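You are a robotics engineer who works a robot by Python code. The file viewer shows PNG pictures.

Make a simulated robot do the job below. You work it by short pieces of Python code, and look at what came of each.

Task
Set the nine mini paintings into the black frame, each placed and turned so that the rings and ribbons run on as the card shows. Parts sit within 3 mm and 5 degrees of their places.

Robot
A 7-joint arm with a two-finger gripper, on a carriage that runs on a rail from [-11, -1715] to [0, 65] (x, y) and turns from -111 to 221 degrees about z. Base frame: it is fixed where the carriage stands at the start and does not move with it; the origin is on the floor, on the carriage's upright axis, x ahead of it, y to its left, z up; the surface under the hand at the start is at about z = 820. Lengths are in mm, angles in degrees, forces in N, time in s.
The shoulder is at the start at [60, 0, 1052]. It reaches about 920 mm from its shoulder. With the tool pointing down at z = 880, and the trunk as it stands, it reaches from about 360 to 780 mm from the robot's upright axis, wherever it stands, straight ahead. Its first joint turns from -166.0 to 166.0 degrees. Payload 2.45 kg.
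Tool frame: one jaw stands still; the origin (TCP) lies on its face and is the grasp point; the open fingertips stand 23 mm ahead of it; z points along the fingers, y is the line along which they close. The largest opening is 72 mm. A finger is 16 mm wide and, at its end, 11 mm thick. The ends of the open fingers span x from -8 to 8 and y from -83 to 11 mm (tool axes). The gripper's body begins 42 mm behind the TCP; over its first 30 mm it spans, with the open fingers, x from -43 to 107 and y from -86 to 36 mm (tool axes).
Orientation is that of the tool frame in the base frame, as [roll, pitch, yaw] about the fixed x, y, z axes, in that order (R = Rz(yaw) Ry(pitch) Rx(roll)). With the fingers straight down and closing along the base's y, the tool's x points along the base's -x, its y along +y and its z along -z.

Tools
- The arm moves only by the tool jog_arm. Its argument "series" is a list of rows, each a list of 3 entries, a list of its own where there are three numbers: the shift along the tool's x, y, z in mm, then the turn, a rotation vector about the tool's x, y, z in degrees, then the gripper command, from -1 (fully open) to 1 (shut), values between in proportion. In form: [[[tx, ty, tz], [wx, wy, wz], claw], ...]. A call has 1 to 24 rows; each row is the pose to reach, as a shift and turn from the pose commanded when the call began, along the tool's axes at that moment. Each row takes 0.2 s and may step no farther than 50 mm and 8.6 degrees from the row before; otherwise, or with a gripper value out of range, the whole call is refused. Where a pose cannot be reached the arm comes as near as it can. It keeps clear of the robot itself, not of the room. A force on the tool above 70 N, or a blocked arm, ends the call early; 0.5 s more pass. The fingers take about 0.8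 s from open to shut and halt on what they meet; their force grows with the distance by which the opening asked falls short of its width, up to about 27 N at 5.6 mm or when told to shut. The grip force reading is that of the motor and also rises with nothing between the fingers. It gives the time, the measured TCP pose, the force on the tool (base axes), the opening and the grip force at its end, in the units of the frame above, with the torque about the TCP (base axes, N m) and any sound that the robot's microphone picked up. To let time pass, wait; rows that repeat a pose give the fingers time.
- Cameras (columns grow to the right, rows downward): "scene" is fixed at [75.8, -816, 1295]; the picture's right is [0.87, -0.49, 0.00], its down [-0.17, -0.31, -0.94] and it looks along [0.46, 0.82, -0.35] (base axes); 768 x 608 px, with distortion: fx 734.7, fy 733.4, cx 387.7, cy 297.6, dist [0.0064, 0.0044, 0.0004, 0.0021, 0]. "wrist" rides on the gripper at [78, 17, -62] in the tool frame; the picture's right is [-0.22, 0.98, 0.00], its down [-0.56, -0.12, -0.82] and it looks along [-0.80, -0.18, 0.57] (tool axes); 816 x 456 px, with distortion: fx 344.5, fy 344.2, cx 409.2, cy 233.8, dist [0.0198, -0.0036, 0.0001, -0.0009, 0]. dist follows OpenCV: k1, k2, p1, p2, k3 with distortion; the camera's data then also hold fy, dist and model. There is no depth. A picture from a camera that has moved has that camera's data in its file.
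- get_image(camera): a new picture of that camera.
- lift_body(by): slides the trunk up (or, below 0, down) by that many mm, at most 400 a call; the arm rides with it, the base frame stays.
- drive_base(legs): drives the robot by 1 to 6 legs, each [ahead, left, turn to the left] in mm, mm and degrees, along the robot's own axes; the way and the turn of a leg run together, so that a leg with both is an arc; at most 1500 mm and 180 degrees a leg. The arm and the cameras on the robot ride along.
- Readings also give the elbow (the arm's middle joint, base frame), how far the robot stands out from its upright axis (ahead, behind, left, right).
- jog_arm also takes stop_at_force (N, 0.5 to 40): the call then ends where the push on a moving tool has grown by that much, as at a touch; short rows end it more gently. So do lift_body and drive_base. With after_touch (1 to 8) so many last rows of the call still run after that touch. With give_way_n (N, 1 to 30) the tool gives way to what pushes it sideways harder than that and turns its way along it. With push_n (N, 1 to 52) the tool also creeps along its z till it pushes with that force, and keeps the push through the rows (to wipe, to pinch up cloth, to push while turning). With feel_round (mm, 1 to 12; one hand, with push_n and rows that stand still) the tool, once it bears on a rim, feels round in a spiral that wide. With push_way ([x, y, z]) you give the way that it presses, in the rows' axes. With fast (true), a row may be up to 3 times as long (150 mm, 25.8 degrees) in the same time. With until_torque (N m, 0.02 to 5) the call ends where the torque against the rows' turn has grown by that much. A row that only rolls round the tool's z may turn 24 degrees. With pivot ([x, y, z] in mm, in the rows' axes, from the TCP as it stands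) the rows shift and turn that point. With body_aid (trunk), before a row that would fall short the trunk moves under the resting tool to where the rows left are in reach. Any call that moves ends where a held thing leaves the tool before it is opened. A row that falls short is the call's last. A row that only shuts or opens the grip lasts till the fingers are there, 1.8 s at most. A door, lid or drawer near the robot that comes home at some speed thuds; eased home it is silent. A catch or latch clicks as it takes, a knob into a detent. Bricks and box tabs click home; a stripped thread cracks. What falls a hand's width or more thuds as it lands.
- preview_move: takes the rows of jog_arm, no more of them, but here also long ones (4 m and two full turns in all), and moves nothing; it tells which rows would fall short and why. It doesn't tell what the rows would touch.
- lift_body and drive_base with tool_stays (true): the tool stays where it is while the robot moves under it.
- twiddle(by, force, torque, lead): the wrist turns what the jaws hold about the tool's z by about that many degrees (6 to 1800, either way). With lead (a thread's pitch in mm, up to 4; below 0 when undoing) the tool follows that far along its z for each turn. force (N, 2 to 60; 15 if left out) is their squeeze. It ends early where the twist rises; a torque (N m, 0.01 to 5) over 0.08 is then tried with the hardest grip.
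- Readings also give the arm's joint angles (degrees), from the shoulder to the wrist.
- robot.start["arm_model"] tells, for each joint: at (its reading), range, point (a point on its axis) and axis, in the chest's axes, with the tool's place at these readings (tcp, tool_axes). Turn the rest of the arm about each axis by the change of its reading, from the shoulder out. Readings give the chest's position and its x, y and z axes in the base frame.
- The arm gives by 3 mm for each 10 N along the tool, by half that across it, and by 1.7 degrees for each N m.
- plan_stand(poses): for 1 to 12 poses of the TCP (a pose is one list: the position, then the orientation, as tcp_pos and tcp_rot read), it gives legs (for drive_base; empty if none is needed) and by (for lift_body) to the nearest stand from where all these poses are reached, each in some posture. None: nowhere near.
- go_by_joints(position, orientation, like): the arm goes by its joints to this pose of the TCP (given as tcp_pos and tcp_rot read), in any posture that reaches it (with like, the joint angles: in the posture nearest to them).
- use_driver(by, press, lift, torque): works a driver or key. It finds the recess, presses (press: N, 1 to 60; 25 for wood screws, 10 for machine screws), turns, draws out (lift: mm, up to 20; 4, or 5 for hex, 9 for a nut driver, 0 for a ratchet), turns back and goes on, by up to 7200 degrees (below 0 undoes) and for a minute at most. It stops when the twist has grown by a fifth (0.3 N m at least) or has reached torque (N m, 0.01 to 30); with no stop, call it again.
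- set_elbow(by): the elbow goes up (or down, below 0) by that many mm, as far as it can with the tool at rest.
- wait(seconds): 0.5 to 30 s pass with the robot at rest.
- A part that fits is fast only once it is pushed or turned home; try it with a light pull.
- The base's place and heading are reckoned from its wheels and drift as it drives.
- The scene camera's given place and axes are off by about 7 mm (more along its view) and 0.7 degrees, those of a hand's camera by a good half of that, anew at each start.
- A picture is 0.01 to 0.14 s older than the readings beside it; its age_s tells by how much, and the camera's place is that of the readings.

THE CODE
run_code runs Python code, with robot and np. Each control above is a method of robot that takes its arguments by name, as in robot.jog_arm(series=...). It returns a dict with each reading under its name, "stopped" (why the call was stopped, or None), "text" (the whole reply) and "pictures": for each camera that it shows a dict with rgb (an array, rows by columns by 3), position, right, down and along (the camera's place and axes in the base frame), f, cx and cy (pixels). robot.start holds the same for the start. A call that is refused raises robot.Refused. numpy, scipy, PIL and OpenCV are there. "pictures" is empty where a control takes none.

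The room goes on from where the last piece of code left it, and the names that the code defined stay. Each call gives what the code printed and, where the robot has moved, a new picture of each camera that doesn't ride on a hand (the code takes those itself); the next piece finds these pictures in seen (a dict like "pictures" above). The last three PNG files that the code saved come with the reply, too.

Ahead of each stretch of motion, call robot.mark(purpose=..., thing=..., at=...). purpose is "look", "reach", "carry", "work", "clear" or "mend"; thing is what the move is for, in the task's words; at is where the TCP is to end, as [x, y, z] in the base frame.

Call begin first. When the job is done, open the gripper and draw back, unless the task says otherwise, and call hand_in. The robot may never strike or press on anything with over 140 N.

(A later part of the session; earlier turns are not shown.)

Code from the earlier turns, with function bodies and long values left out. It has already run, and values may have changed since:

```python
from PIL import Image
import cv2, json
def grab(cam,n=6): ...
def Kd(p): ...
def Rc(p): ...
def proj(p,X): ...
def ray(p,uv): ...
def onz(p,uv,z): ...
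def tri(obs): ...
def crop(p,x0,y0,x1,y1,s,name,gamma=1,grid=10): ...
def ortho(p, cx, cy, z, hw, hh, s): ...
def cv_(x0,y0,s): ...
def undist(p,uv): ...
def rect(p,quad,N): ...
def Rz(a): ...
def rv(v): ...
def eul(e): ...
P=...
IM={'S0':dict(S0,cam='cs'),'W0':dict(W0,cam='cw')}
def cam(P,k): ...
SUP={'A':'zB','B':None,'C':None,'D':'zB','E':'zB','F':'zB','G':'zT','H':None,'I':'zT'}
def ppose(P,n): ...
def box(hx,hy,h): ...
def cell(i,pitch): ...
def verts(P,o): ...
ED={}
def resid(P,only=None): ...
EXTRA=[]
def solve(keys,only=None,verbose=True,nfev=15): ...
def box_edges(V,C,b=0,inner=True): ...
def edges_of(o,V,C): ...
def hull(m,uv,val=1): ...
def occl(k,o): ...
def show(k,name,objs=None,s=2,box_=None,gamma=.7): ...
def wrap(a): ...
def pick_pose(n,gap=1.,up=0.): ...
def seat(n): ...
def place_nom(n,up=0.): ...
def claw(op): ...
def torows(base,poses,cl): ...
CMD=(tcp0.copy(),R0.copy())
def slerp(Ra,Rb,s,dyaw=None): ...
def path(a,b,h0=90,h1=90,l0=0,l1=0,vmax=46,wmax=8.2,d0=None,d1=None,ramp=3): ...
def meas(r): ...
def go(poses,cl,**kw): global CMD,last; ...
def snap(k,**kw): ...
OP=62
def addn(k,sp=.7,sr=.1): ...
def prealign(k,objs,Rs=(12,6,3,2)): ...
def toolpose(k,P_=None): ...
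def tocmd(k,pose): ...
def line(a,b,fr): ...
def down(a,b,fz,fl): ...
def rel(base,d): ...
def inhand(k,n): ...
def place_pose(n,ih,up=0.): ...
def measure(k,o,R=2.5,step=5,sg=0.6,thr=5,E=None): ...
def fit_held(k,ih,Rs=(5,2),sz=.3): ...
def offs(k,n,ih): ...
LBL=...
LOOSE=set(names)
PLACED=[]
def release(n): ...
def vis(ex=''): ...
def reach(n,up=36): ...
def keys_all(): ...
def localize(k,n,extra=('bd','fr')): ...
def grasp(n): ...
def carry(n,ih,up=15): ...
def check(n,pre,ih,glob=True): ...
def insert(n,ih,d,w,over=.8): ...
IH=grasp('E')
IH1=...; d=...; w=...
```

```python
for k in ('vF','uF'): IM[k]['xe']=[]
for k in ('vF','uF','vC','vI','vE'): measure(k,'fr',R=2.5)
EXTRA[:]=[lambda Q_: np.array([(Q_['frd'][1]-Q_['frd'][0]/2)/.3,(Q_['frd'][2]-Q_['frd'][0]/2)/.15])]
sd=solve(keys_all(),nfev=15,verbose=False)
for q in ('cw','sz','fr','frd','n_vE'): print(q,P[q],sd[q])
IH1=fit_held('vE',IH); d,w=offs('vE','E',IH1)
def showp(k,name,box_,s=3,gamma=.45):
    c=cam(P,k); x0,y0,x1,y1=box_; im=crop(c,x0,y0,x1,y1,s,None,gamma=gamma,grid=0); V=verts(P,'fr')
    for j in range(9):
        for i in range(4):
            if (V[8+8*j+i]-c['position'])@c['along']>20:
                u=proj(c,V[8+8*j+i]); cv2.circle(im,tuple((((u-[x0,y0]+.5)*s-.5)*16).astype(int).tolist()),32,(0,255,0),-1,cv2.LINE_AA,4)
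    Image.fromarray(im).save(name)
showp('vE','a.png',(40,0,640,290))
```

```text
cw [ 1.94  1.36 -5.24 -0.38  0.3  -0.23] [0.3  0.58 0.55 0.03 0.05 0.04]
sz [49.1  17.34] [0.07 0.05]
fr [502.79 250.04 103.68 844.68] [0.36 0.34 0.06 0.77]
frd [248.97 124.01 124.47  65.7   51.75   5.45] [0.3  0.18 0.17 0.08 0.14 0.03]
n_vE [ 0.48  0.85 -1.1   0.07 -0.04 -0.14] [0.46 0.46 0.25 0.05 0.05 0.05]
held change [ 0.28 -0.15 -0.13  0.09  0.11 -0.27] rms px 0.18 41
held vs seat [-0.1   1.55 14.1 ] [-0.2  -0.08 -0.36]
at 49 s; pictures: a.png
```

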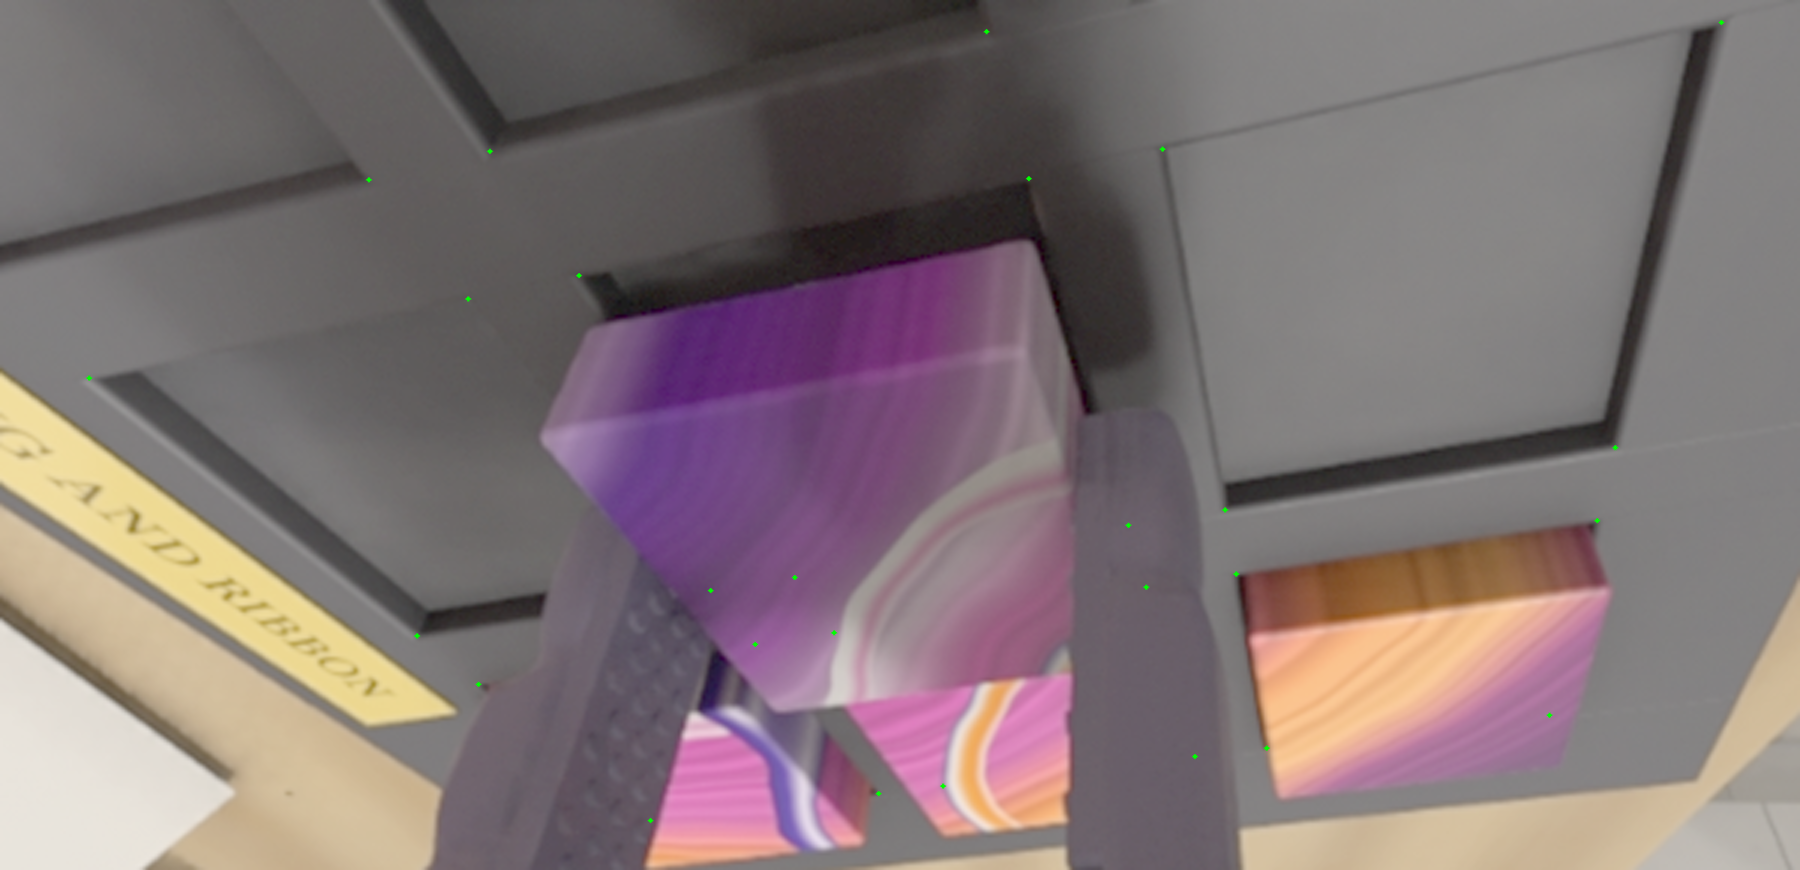

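```python
if insert('E',IH1,d+[0,.2,0],w):
    release('E'); OFF=np.array([-1,-.3,1.]); reach('H'); localize('hH','H',extra=('bd','fr')); show('hH','a.png',gamma=.6)
```

```text
t=50.7 rows=5 tcp=[477.0, 243.8, 869.3] [179.7, 0.4, -75.9] err=[-0.76  0.26 -0.4 ] [-0.03  0.05 -0.23] F=[0.2, 0.5, 2.0] T=[-0.06, -0.1, -0.03] op=48.6 gf=26.9 q=[-14.1, 45.1, 22.1, 110.3, -39.7, 35.4, -56.1] stop=None []
sE cam-derived tcp minus cmd [-0.63  0.41  0.76] [-0.1   0.11 -0.04] minus reading [0.13 0.14 1.16]
prealign [ 1.03  0.23 -0.25  0.09 -0.12 -0.09]
held vs seat [-0.4   0.23  0.64] [-0.29 -0.03  0.12]
SEATED
t=52.2 rows=4 tcp=[475.8, 241.3, 893.1] [179.8, 0.4, -75.9] err=[ 0.32 -1.47 -0.61] [-0.01 -0.05 -0.23] F=[-0.1, 0.0, 1.3] T=[-0.01, -0.01, 0.01] op=61.8 gf=0.0 q=[-12.9, 42.4, 23.7, 110.7, -38.8, 38.2, -58.1] stop=None []
t=54.9 rows=11 tcp=[481.0, -67.9, 889.0] [-179.3, -12.5, -93.7] err=[ 0.2   0.91 -2.01] [ 0.24 -0.06  0.1 ] F=[-0.1, 0.8, 1.1] T=[0.0, -0.01, 0.0] op=61.8 gf=0.1 q=[8.5, 36.5, 5.8, 122.8, -47.2, 29.5, -60.9] stop=None []
hH cam-derived tcp minus cmd [0.29 0.9  0.42] [ 0.19 -0.04  0.24] minus reading [ 0.09 -0.01  2.43]
prealign [-1.5  -0.51  0.85  0.06 -0.51 -0.22]
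cw [ 2.04  1.4  -5.37 -0.37  0.28 -0.22] [0.27 0.57 0.54 0.03 0.05 0.04]
sz [49.03 17.3 ] [0.07 0.05]
zT [821.31] [0.77]
zB [829.82] [0.77]
fr [502.7  250.08 103.67 844.74] [0.34 0.32 0.06 0.76]
frd [249.06 124.11 124.52  65.73  51.82   5.45] [0.28 0.16 0.16 0.08 0.13 0.03]
pH [ 508.15  -81.67 -183.67  843.57  -13.14    0.08] [0.27 0.28 0.13 0.76 0.22 0.2 ]
n_hH [-0.29 -0.14  1.03 -0.02 -0.12 -0.13] [0.43 0.38 0.24 0.05 0.08 0.04]
true-cmd [0.31 0.69 1.48]
in tool [  0.85 -27.14  50.7 ]
at 55 s; pictures: scene, b.png, a.png
```

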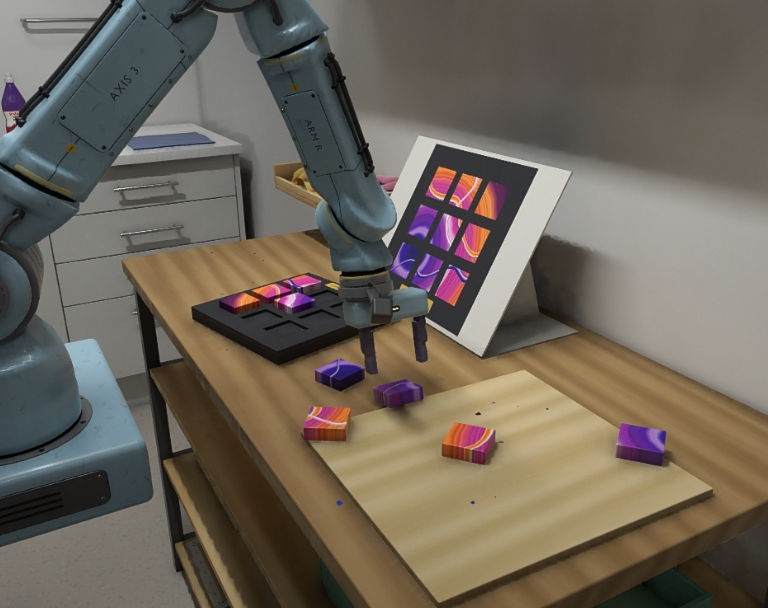

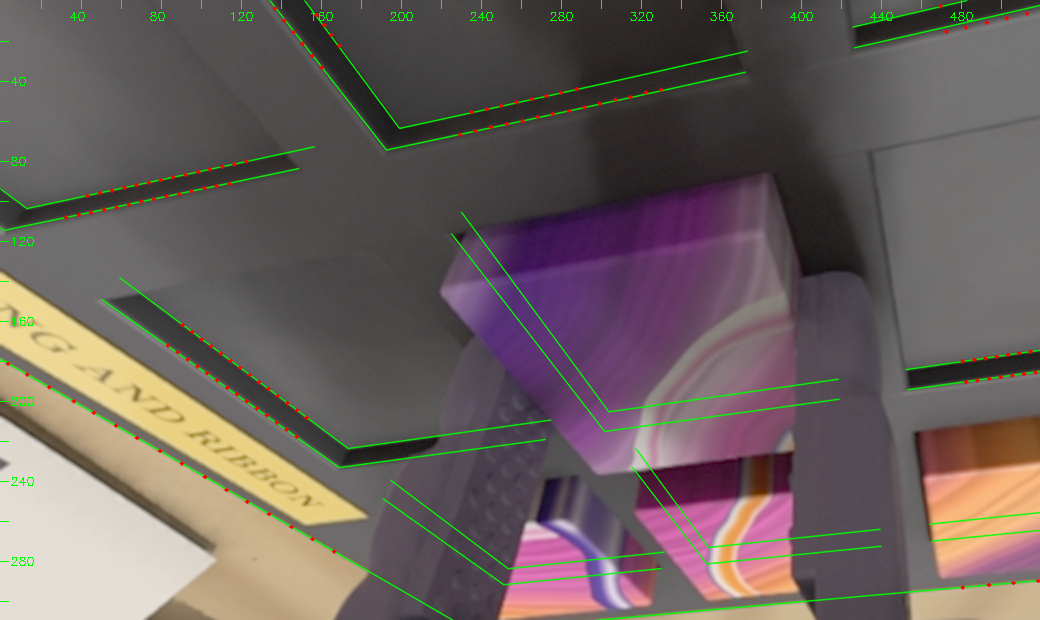

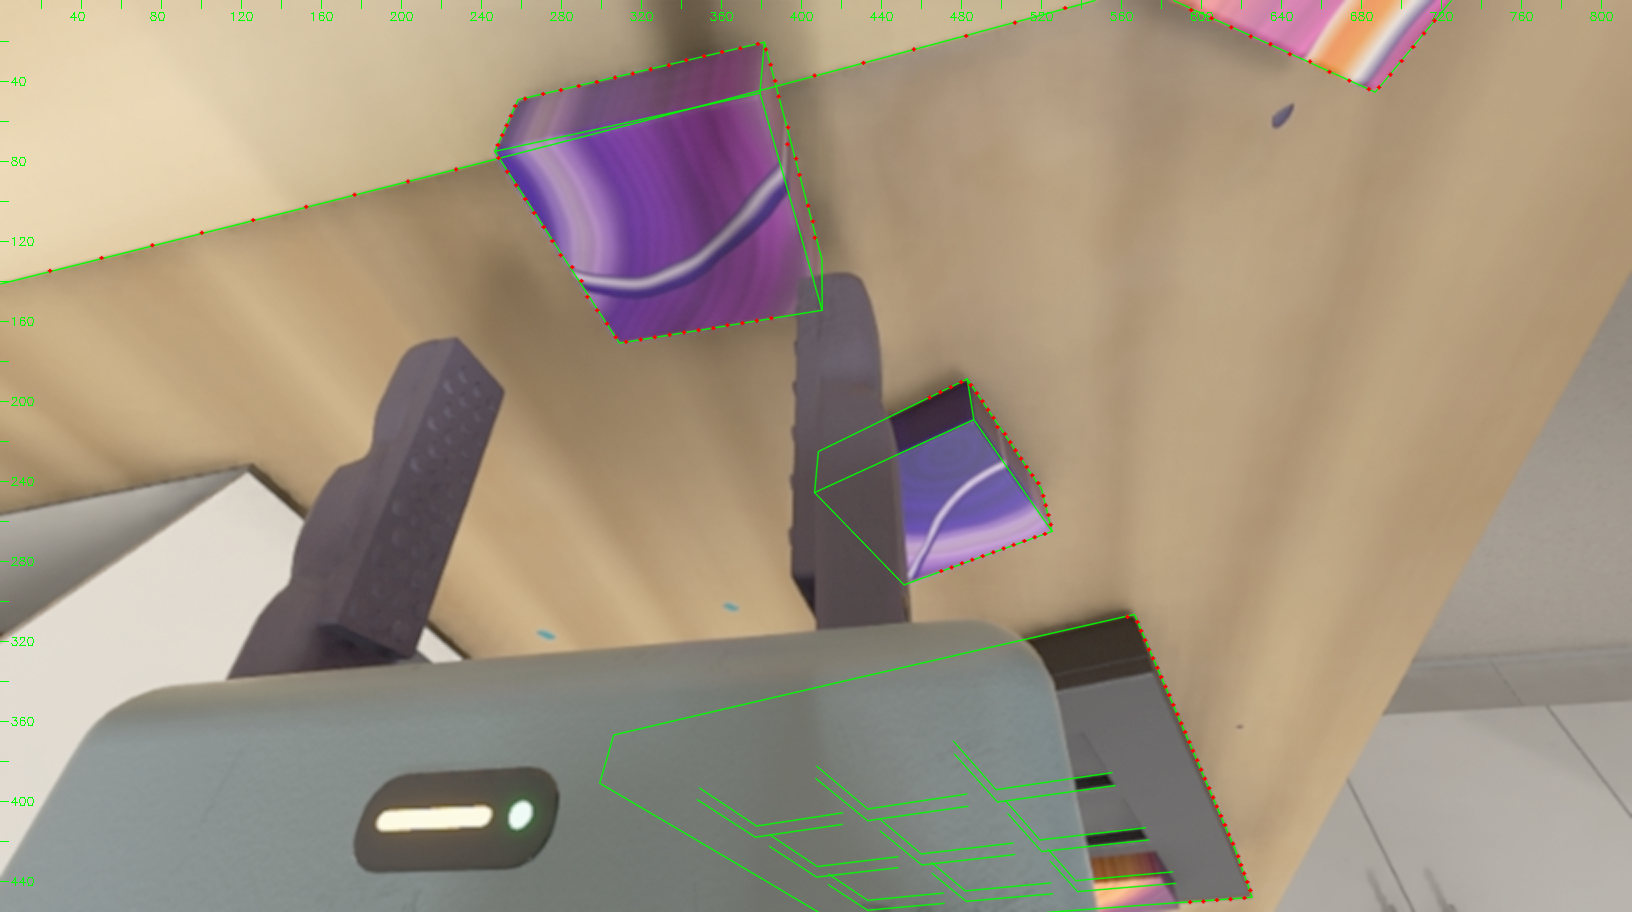

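```python
OFF=np.array([0,.5,1.3])
IH=grasp('H')
if IH is not None and 46<last['opening']<51: IH1,d,w=carry('H',IH)
```

```text
t=56.1 rows=4 tcp=[481.4, -76.4, 854.7] [-179.5, -12.9, -93.7] err=[ 1.01  1.06 -0.65] [0.41 0.09 0.11] F=[-0.6, 0.3, -0.4] T=[-0.04, -0.02, -0.03] op=61.8 gf=0.0 q=[6.3, 41.2, 1.8, 122.6, -49.6, 24.0, -55.9] stop=None []
t=57.2 rows=2 tcp=[481.8, -76.3, 855.0] [-179.2, -13.4, -93.9] err=[ 0.41  1.22 -0.36] [-0.11 -0.17 -0.02] F=[0.0, 0.5, 1.2] T=[-0.02, 0.0, 0.0] op=48.8 gf=26.3 q=[5.5, 41.2, 1.1, 122.7, -49.9, 23.8, -55.0] stop=None []
cH cam-derived tcp minus cmd [0.51 1.5  0.63] [-0.1   0.02  0.12] minus reading [0.1  0.28 0.99]
held change [-0.56 -0.27 -0.08 -0.38  0.15  0.07] rms px 0.19 39
in hand [  0.21 -24.97  14.44]
t=60.3 rows=13 tcp=[559.8, 289.6, 887.5] [-179.8, 0.1, -166.2] err=[1.33 1.56 1.5 ] [-0.07 -0.27  0.07] F=[-0.8, 1.3, -0.1] T=[-0.03, -0.01, -0.02] op=48.8 gf=26.3 q=[-28.1, 49.7, 3.3, 89.0, -16.7, 48.3, 6.8] stop=None []
vH cam-derived tcp minus cmd [1.66 2.59 2.34] [-0.   -0.16  0.25] minus reading [0.33 1.04 0.84]
prealign [-0.61 -0.22 -1.16 -0.05 -0.04 -0.1 ]
held change [-0.19  0.02 -0.06  0.07 -0.12  0.15] rms px 0.23 41
held vs seat [ 0.55  1.25 16.45] [0.03 0.14 0.13]
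true-cmd [1.2  2.15 1.36] n edge pts 116 rms 0.13404145092624659
at 60 s; pictures: scene, b.png, a.png
```

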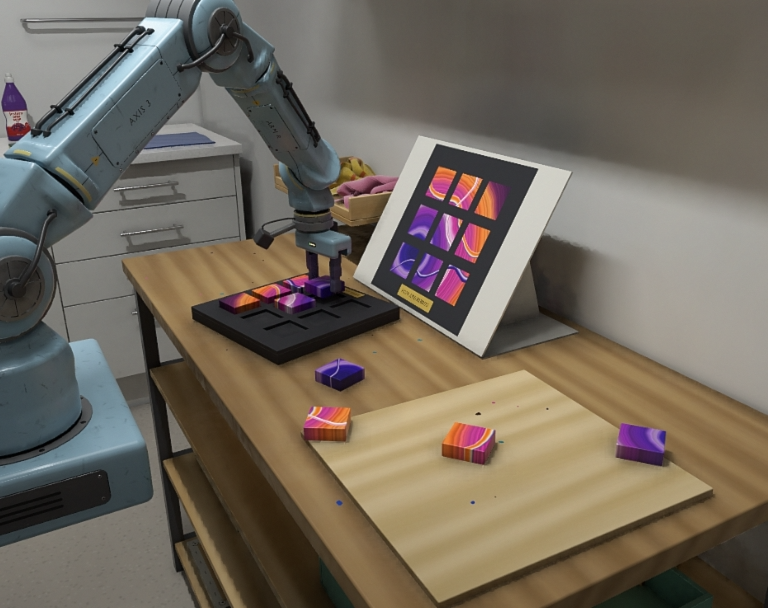

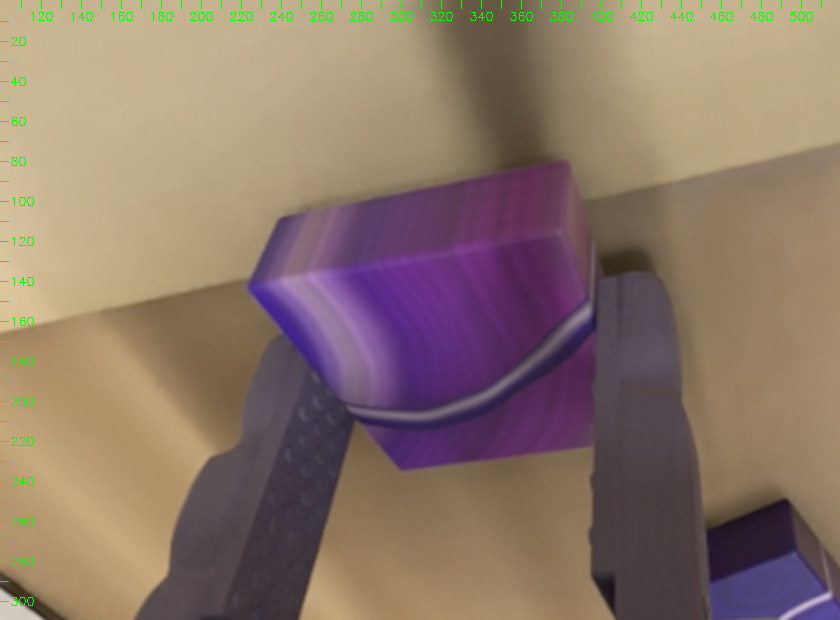

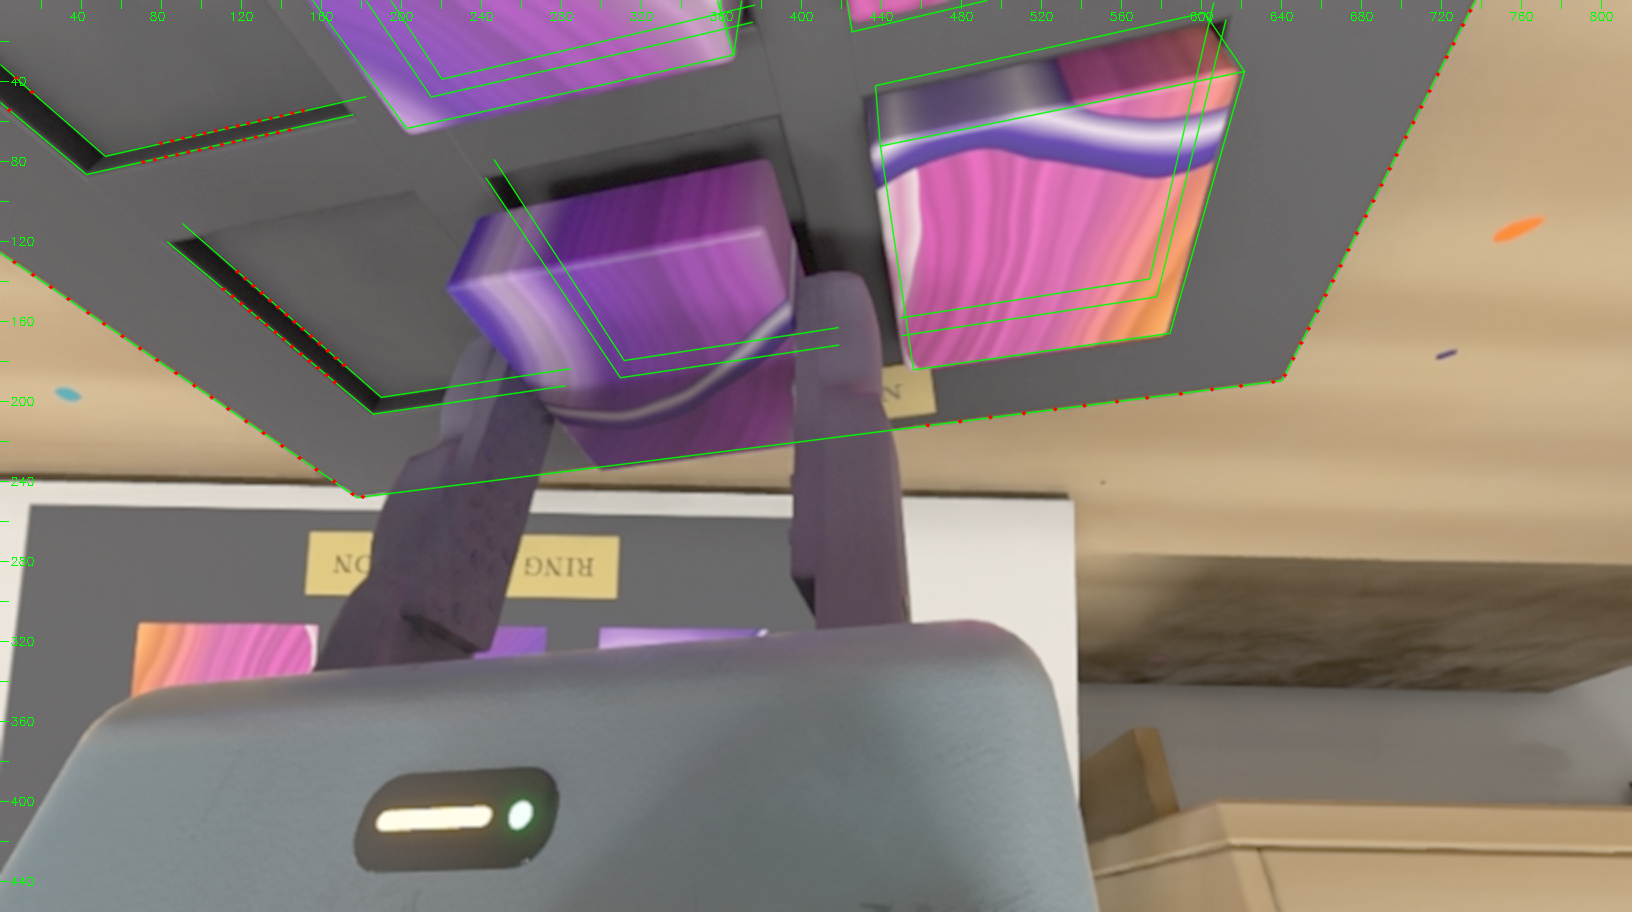

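```python
def release(n,s=2.2):
    b=CMD; robot.mark(purpose='clear',thing=LBL[n],at=(rel(b,(0,s,-24))[0]+OFF).round().tolist())
    r=go([b]+[rel(b,d) for d in [(0,s,-2.5),(0,s,-11),(0,s,-24)]],claw(OP))
    LOOSE.discard(n); PLACED.append(n); c,R=seat(n); SUP[n.lower()]='fr'; P['p'+n.lower()]=np.array([c[0],c[1],P['fr'][2]])
    return r
if insert('H',IH1,d+[0,.2,0],w,over=.3):
    release('H'); reach('B'); localize('hB','B',extra=('bd','fr')); show('hB','a.png',gamma=.6)
```

```text
t=61.4 rows=5 tcp=[560.1, 288.4, 870.8] [-179.7, 0.0, -166.2] err=[0.09 0.55 1.54] [-0.19 -0.2   0.07] F=[-0.4, -1.2, 4.1] T=[-0.06, 0.09, -0.02] op=48.8 gf=26.6 q=[-28.1, 51.5, 3.2, 88.5, -16.5, 46.9, 7.2] stop=None []
sH cam-derived tcp minus cmd [2.19 2.96 3.01] [-0.17 -0.04  0.28] minus reading [2.1  2.4  1.47]
prealign [-0.87 -0.6  -0.83  0.05 -0.09 -0.08]
held vs seat [ 0.08 -0.44  0.69] [0.08 0.22 0.14]
SEATED
t=63.7 rows=4 tcp=[560.1, 290.9, 893.4] [-179.8, 0.0, -166.2] err=[0.56 0.87 0.15] [-0.09 -0.17  0.07] F=[-0.5, 0.0, -0.1] T=[0.01, -0.02, 0.01] op=62.1 gf=0.1 q=[-28.2, 49.3, 3.2, 88.4, -16.9, 49.5, 6.4] stop=None []
t=66.7 rows=13 tcp=[369.3, -95.9, 897.2] [-180.0, 0.3, -124.7] err=[-0.48  0.8   1.39] [ 0.25 -0.17 -0.27] F=[-0.2, 0.1, -0.5] T=[0.0, -0.03, 0.0] op=62.1 gf=0.0 q=[25.8, 29.1, 10.2, 141.1, -28.6, 12.9, -50.6] stop=None []
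hB cam-derived tcp minus cmd [0.99 1.56 2.35] [ 0.15 -0.02 -0.13] minus reading [1.47 0.75 0.96]
prealign [-1.32  0.2  -0.48 -0.01 -0.1  -0.08]
cw [ 2.15  1.38 -5.45 -0.38  0.27 -0.23] [0.26 0.56 0.51 0.03 0.05 0.04]
sz [49.01 17.31] [0.06 0.05]
zT [821.44] [0.75]
zB [829.96] [0.74]
fr [502.66 250.2  103.66 845.  ] [0.33 0.31 0.05 0.74]
frd [248.96 124.11 124.48  65.72  51.82   5.46] [0.27 0.15 0.16 0.07 0.12 0.03]
pB [ 393.52 -112.32 -124.34] [0.27 0.27 0.14]
n_hB [-0.86  0.1  -0.43 -0.01 -0.06 -0.04] [0.35 0.35 0.26 0.04 0.05 0.04]
true-cmd [0.23 1.6  1.98]
in tool [  0.96 -29.13  50.52]
at 67 s; pictures: scene, b.png, a.png
```

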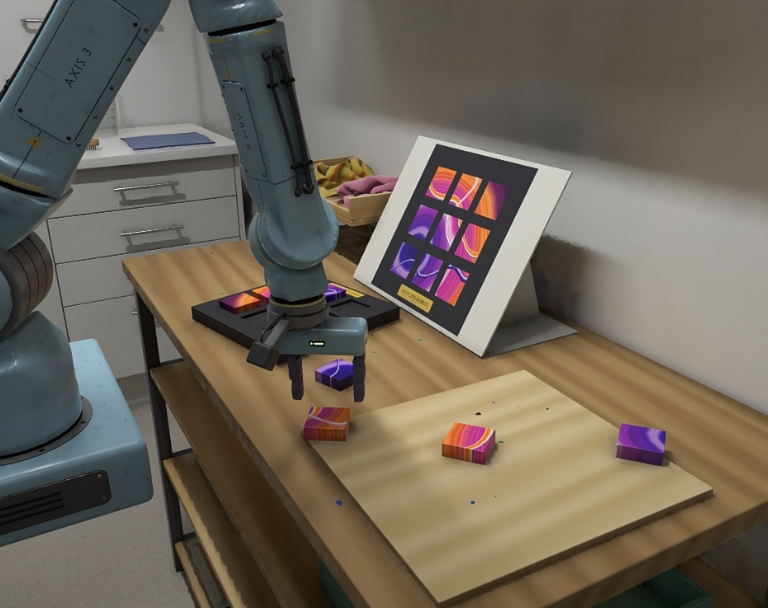

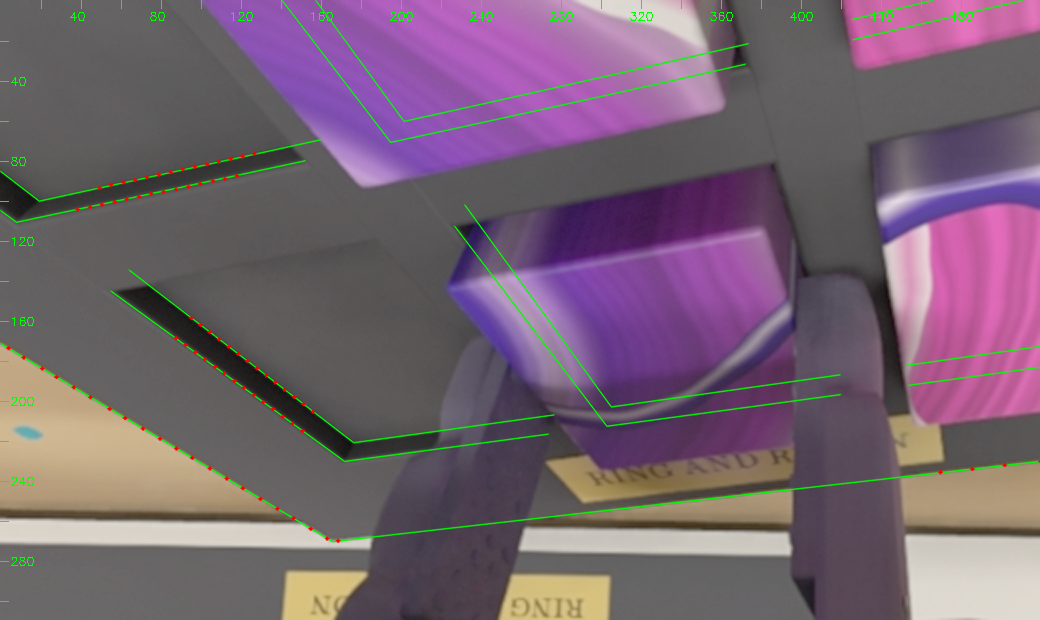

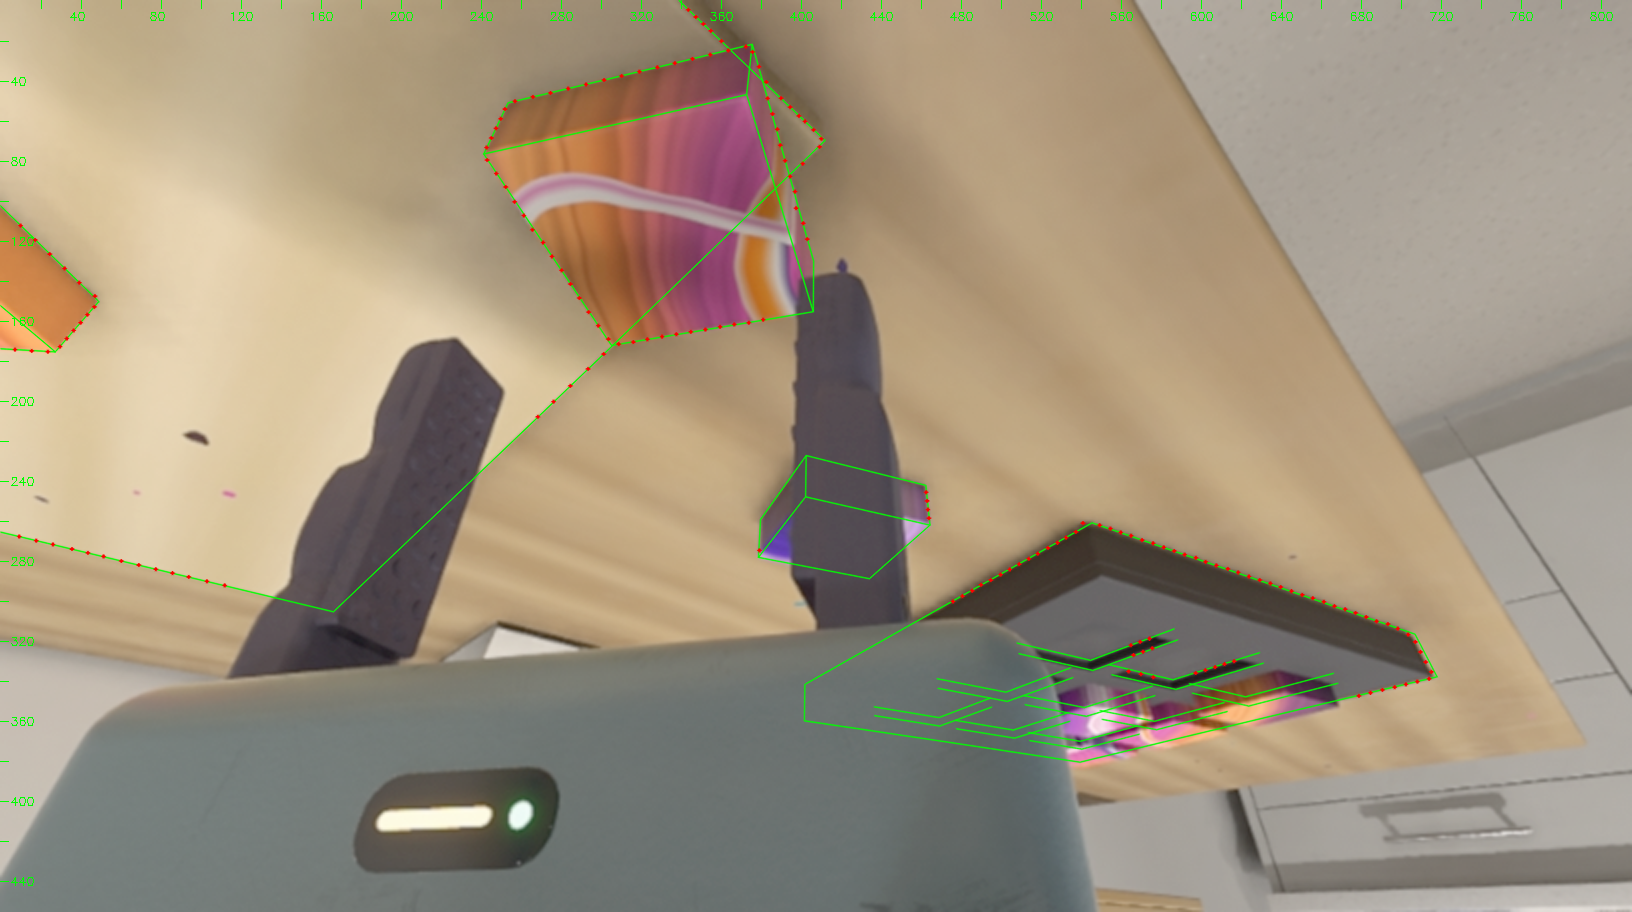

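```python
ps=path(pick_pose('B'),place_nom('B',15),h0=75,h1=55,l0=8,l1=8)
pv=robot.preview_move(series=torows(CMD,[pick_pose('B')]+ps[:23],-1))['text']; print(len(ps),pv)
if 'every row' in pv:
    OFFP=np.array([1.8,1.8,0.7])
    IH=grasp('B')
    if IH is not None and 46<last['opening']<51: IH1,d,w=carry('B',IH)
```

```text
20 every row is in reach
t=68.0 rows=4 tcp=[369.8, -97.0, 858.3] [-179.7, -0.3, -124.4] err=[-0.78  1.4  -0.98] [-0.28 -0.16 -0.24] F=[0.1, 0.4, 0.4] T=[0.05, -0.01, 0.0] op=62.1 gf=0.0 q=[19.6, 35.4, 2.7, 141.0, -29.2, 4.7, -46.4] stop=None []
t=69.0 rows=2 tcp=[370.2, -98.0, 858.7] [-179.7, -0.3, -124.4] err=[-1.21  0.96 -0.58] [-0.28 -0.16 -0.24] F=[0.4, 0.9, -0.5] T=[0.0, -0.02, -0.03] op=49.0 gf=26.4 q=[19.8, 35.5, 2.8, 140.7, -29.2, 4.9, -46.5] stop=None []
cB cam-derived tcp minus cmd [0.19 1.04 0.76] [-0.13 -0.1  -0.02] minus reading [1.39 0.08 1.35]
held change [-0.44  0.66 -0.14  0.99 -0.06  0.34] rms px 0.23 40
in hand [ -0.29 -24.77  13.01]
t=73.4 rows=20 tcp=[461.4, 241.0, 883.6] [-180.0, 0.1, 104.0] err=[ 0.38  1.86 -0.45] [ 0.2  -0.21  0.2 ] F=[-0.5, 0.3, -0.9] T=[0.01, 0.0, 0.02] op=49.0 gf=26.8 q=[-47.5, 42.2, -22.3, 113.8, 21.8, 34.6, 70.6] stop=None []
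vB cam-derived tcp minus cmd [ 1.45  2.59 -0.32] [ 0.13 -0.2   0.26] minus reading [1.07 0.73 0.13]
prealign [ 0.98 -0.1   0.25  0.1  -0.05 -0.16]
held change [ 0.12  0.28 -0.27  0.2  -0.53  0.29] rms px 0.11 40
held vs seat [ 0.8  -0.66 13.99] [ 0.1   0.35 -0.1 ]
true-cmd [ 1.95  2.56 -0.33] n edge pts 141 rms 0.22533972044459727
at 73 s; pictures: scene, b.png, a.png
```

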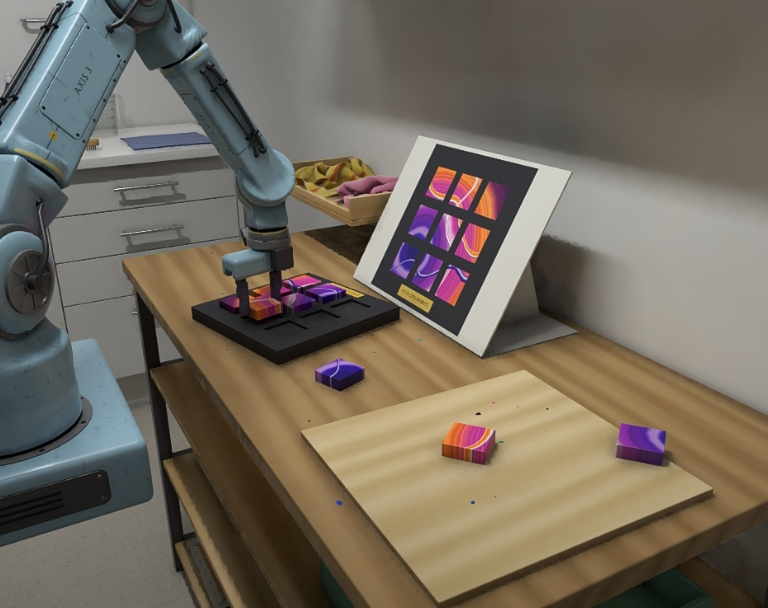

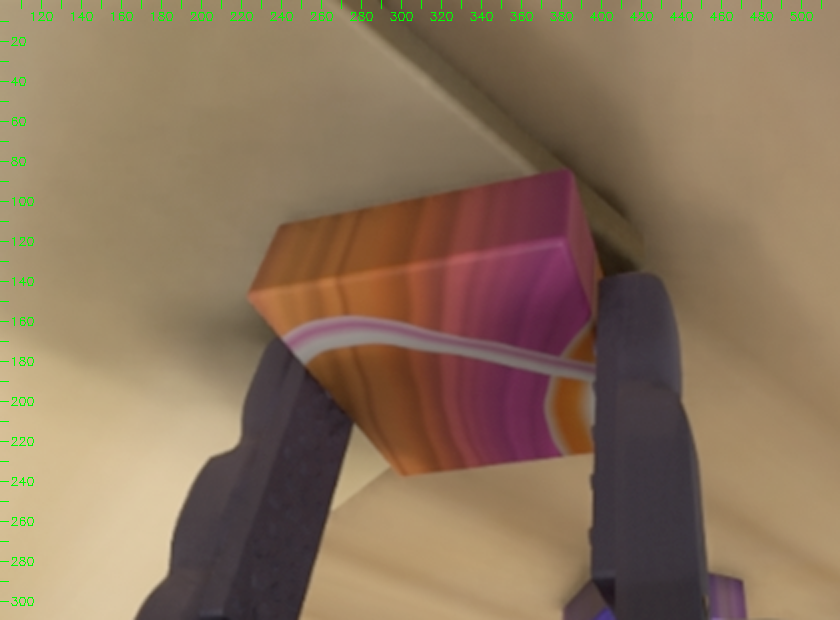

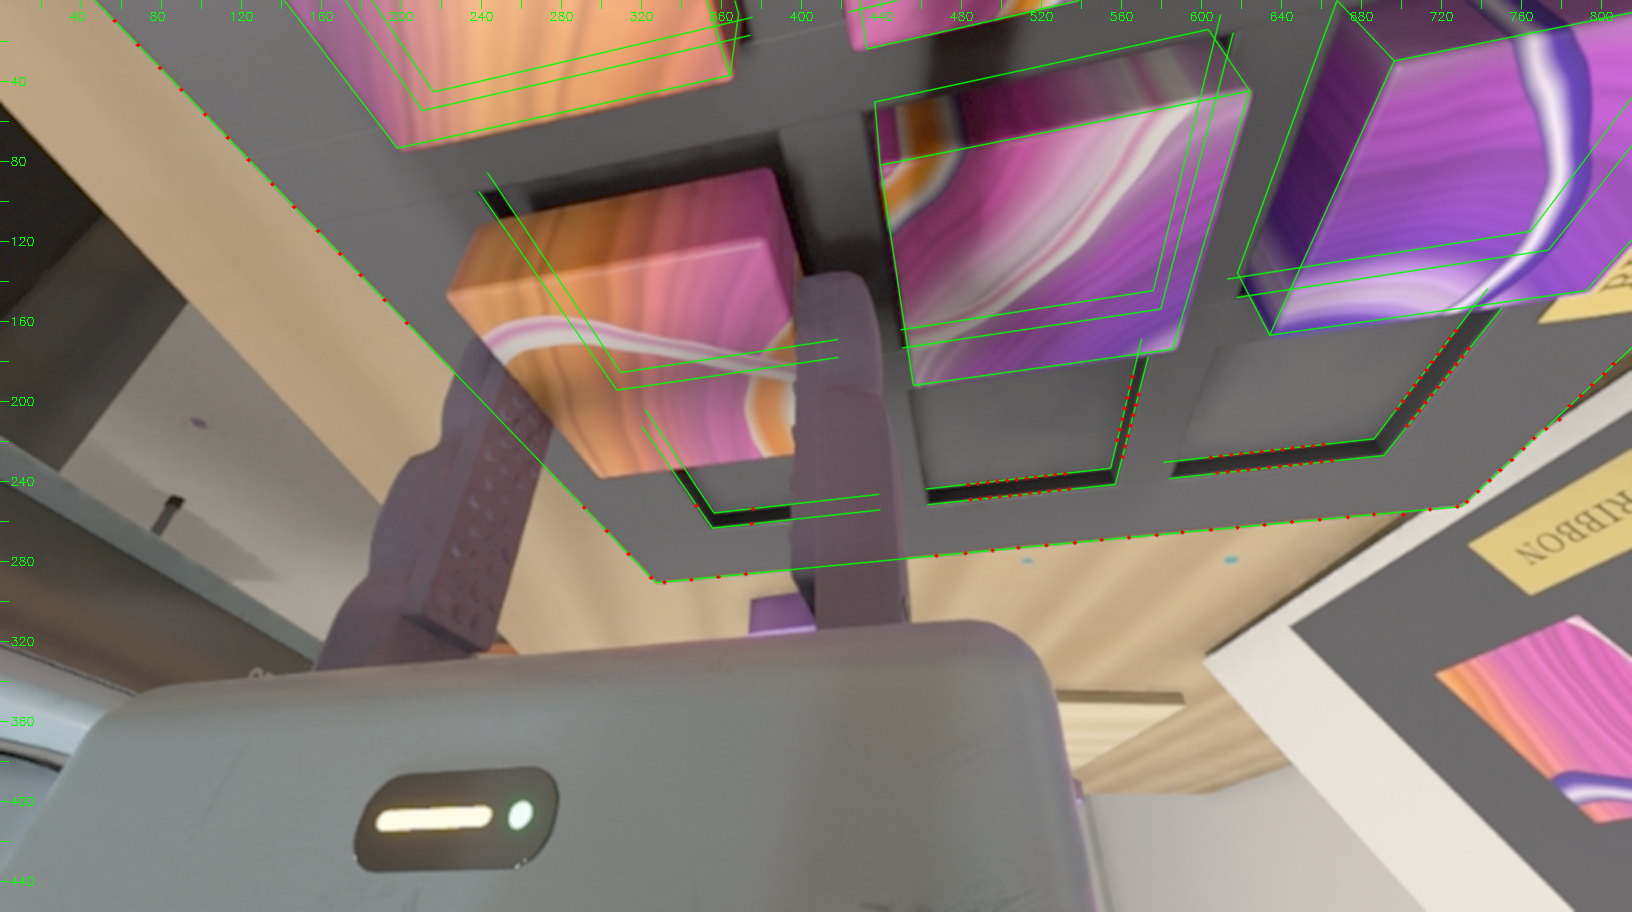

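```python
if insert('B',IH1,d,w,over=.7):
    release('B'); reach('A'); localize('hA','A',extra=('bd',)); show('hA','a.png',gamma=.6)
```

```text
t=74.7 rows=5 tcp=[459.8, 239.3, 868.5] [-179.7, 0.1, 103.7] err=[-0.77  1.09 -0.86] [ 0.13  0.08 -0.1 ] F=[0.2, 2.9, 1.1] T=[0.08, 0.03, -0.02] op=49.0 gf=26.3 q=[-46.4, 43.6, -21.1, 114.0, 23.4, 32.7, 70.0] stop=None []
sB cam-derived tcp minus cmd [1.39 1.03 1.12] [ 0.23 -0.11  0.17] minus reading [ 2.15 -0.06  1.98]
prealign [ 0.62  0.99 -0.01  0.01 -0.02 -0.11]
held vs seat [-0.42  0.23  0.78] [ 0.22  0.24 -0.22]
SEATED
t=76.2 rows=4 tcp=[463.2, 240.1, 894.4] [-179.7, 0.1, 103.7] err=[0.42 1.25 1.05] [ 0.13  0.08 -0.1 ] F=[-0.2, -0.3, 0.0] T=[0.01, -0.02, -0.01] op=61.9 gf=0.0 q=[-47.8, 41.3, -23.1, 113.4, 20.7, 36.4, 70.6] stop=None []
t=79.3 rows=14 tcp=[537.7, -215.6, 895.0] [179.9, 0.2, 128.3] err=[ 0.34  1.24 -1.01] [-0.09 -0.2  -0.03] F=[-0.9, 1.0, 0.3] T=[-0.01, 0.01, 0.03] op=61.9 gf=0.1 q=[15.0, 44.4, -13.6, 101.5, 5.5, 41.8, 2.7] stop=None []
hA cam-derived tcp minus cmd [ 2.   -0.01  0.08] [-0.01 -0.13  0.14] minus reading [ 1.66 -1.25  1.09]
prealign [ 0.07  1.31  0.45 -0.07  0.01 -0.08]
cw [ 2.21  1.35 -5.66 -0.39  0.28 -0.23] [0.23 0.56 0.49 0.03 0.04 0.03]
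sz [49.03 17.33] [0.06 0.05]
zT [821.46] [0.73]
zB [829.99] [0.73]
fr [502.47 250.25 103.68 845.02] [0.29 0.28 0.05 0.73]
frd [249.06 124.14 124.54  65.74  51.82   5.44] [0.26 0.14 0.15 0.07 0.11 0.03]
pA [ 515.   -234.2    38.23] [0.29 0.31 0.15]
n_hA [ 0.09  1.    0.46 -0.04  0.03 -0.01] [0.32 0.31 0.24 0.05 0.04 0.05]
true-cmd [2.05 0.94 0.57]
in tool [  0.94 -30.54  49.24]
at 79 s; pictures: scene, b.png, a.png
```

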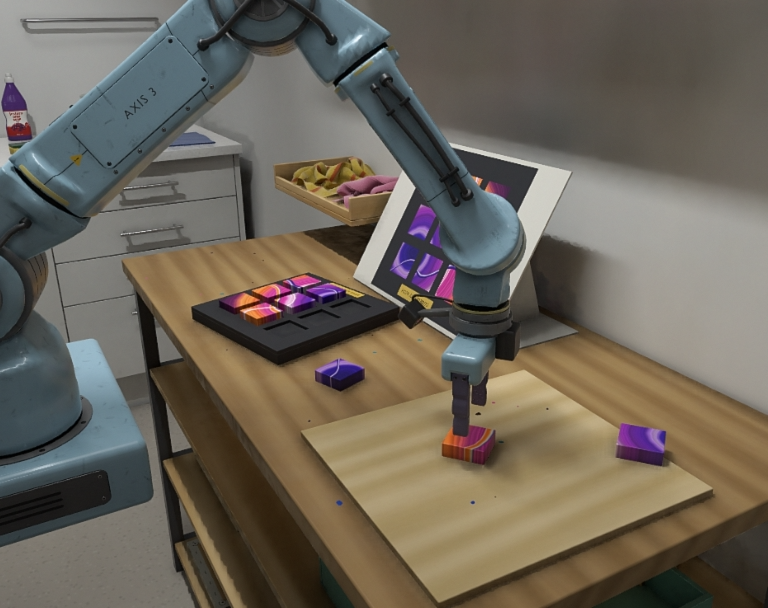

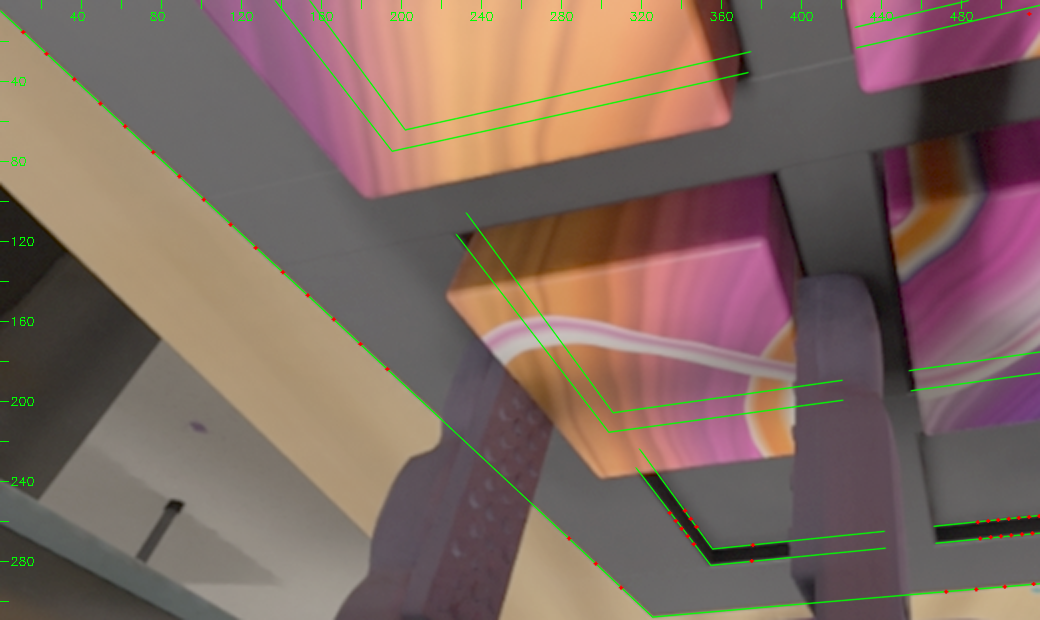

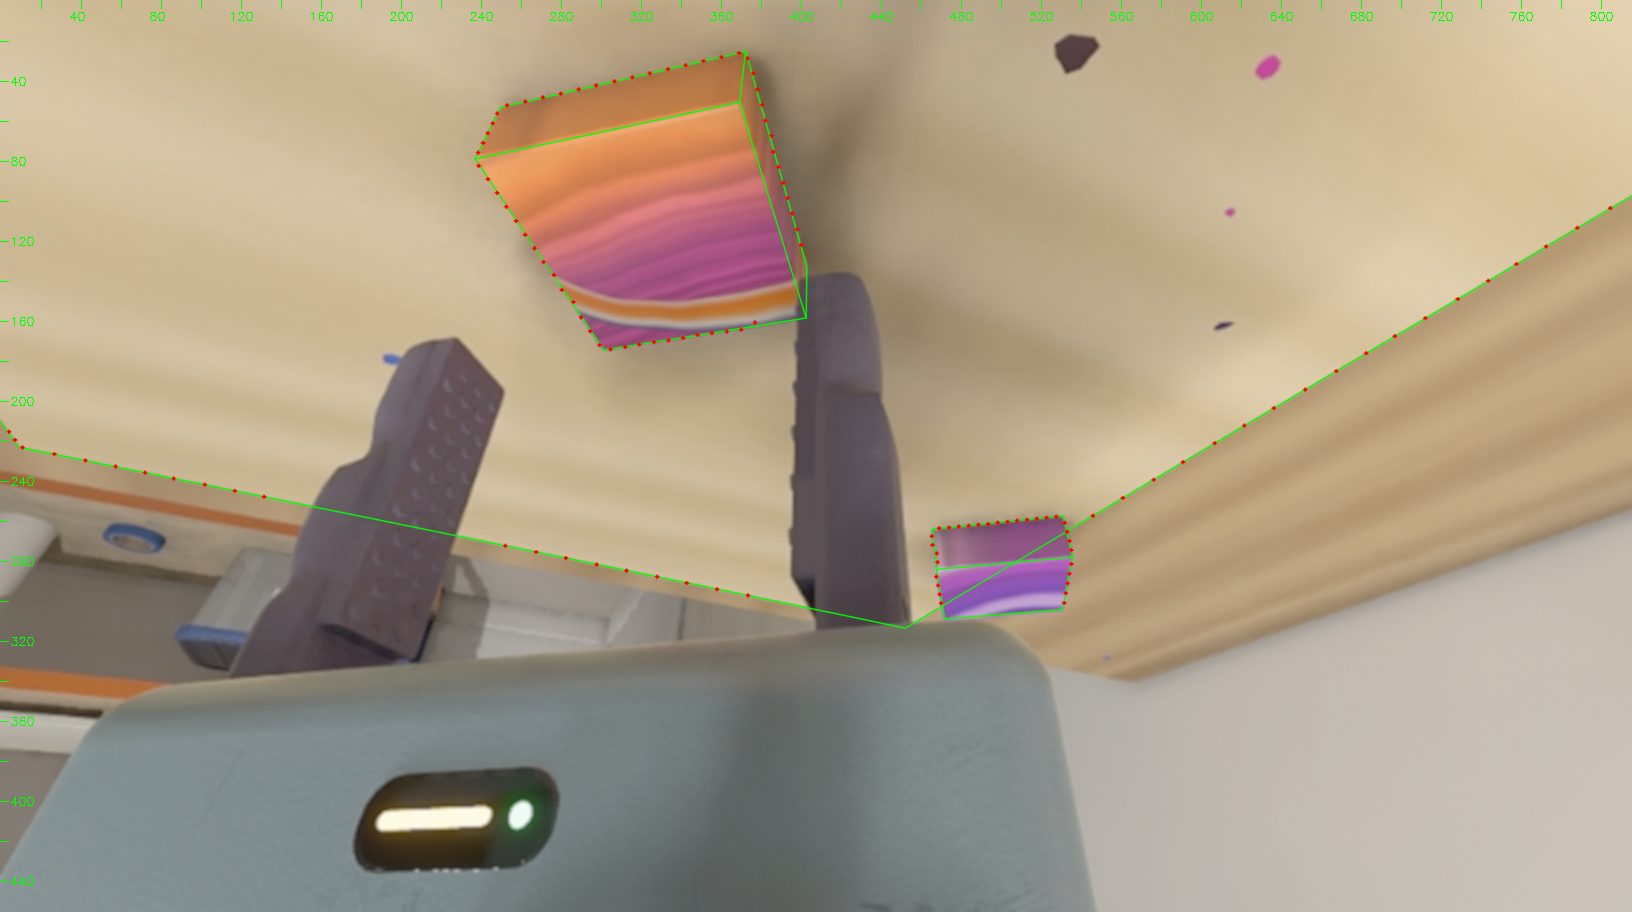

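```python
OFFP=np.array([1.8,2.,0.3])
IH=grasp('A')
if IH is not None and 46<last['opening']<51: IH1,d,w=carry('A',IH)
```

```text
t=80.4 rows=4 tcp=[534.1, -218.2, 859.8] [179.9, 0.2, 128.2] err=[-0.47 -0.09 -0.95] [-0.14 -0.3   0.1 ] F=[-0.7, -0.2, -0.3] T=[-0.02, 0.03, 0.02] op=61.9 gf=0.0 q=[16.2, 47.8, -12.3, 102.3, 8.0, 36.8, 2.9] stop=None []
t=81.7 rows=2 tcp=[532.5, -218.2, 860.5] [179.9, 0.2, 128.2] err=[-1.28  0.53 -0.25] [-0.14 -0.3   0.1 ] F=[-1.0, -0.8, -0.3] T=[0.01, -0.01, 0.01] op=48.8 gf=26.5 q=[16.3, 47.7, -12.2, 102.5, 8.1, 36.6, 2.8] stop=None []
cA cam-derived tcp minus cmd [0.23 1.35 1.  ] [-0.06 -0.31  0.19] minus reading [1.52 0.82 1.25]
held change [ 1.44 -0.57 -0.24 -0.1   0.33  0.28] rms px 0.16 40
in hand [ -1.33 -24.74  14.11]
t=85.0 rows=14 tcp=[443.7, 193.8, 884.6] [-179.9, 0.6, -166.2] err=[-1.29  1.3  -1.11] [-0.07 -0.2  -0.13] F=[0.4, 0.4, 0.9] T=[0.01, 0.01, 0.03] op=48.8 gf=27.3 q=[-27.2, 36.9, -0.5, 121.5, -5.9, 24.4, 6.6] stop=None []
vA cam-derived tcp minus cmd [0.68 2.58 1.03] [-0.02 -0.12  0.  ] minus reading [1.97 1.28 2.15]
prealign [-0.2   0.92 -0.78 -0.12 -0.05 -0.01]
held change [-0.22  0.12 -0.55  0.09 -0.87  0.04] rms px 0.56 40
held vs seat [ 1.42  1.   15.07] [ 0.13  0.9  -0.55]
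true-cmd [0.68 3.   0.28] n edge pts 50 rms 0.109144819521219
at 85 s; pictures: scene, b.png, a.png
```

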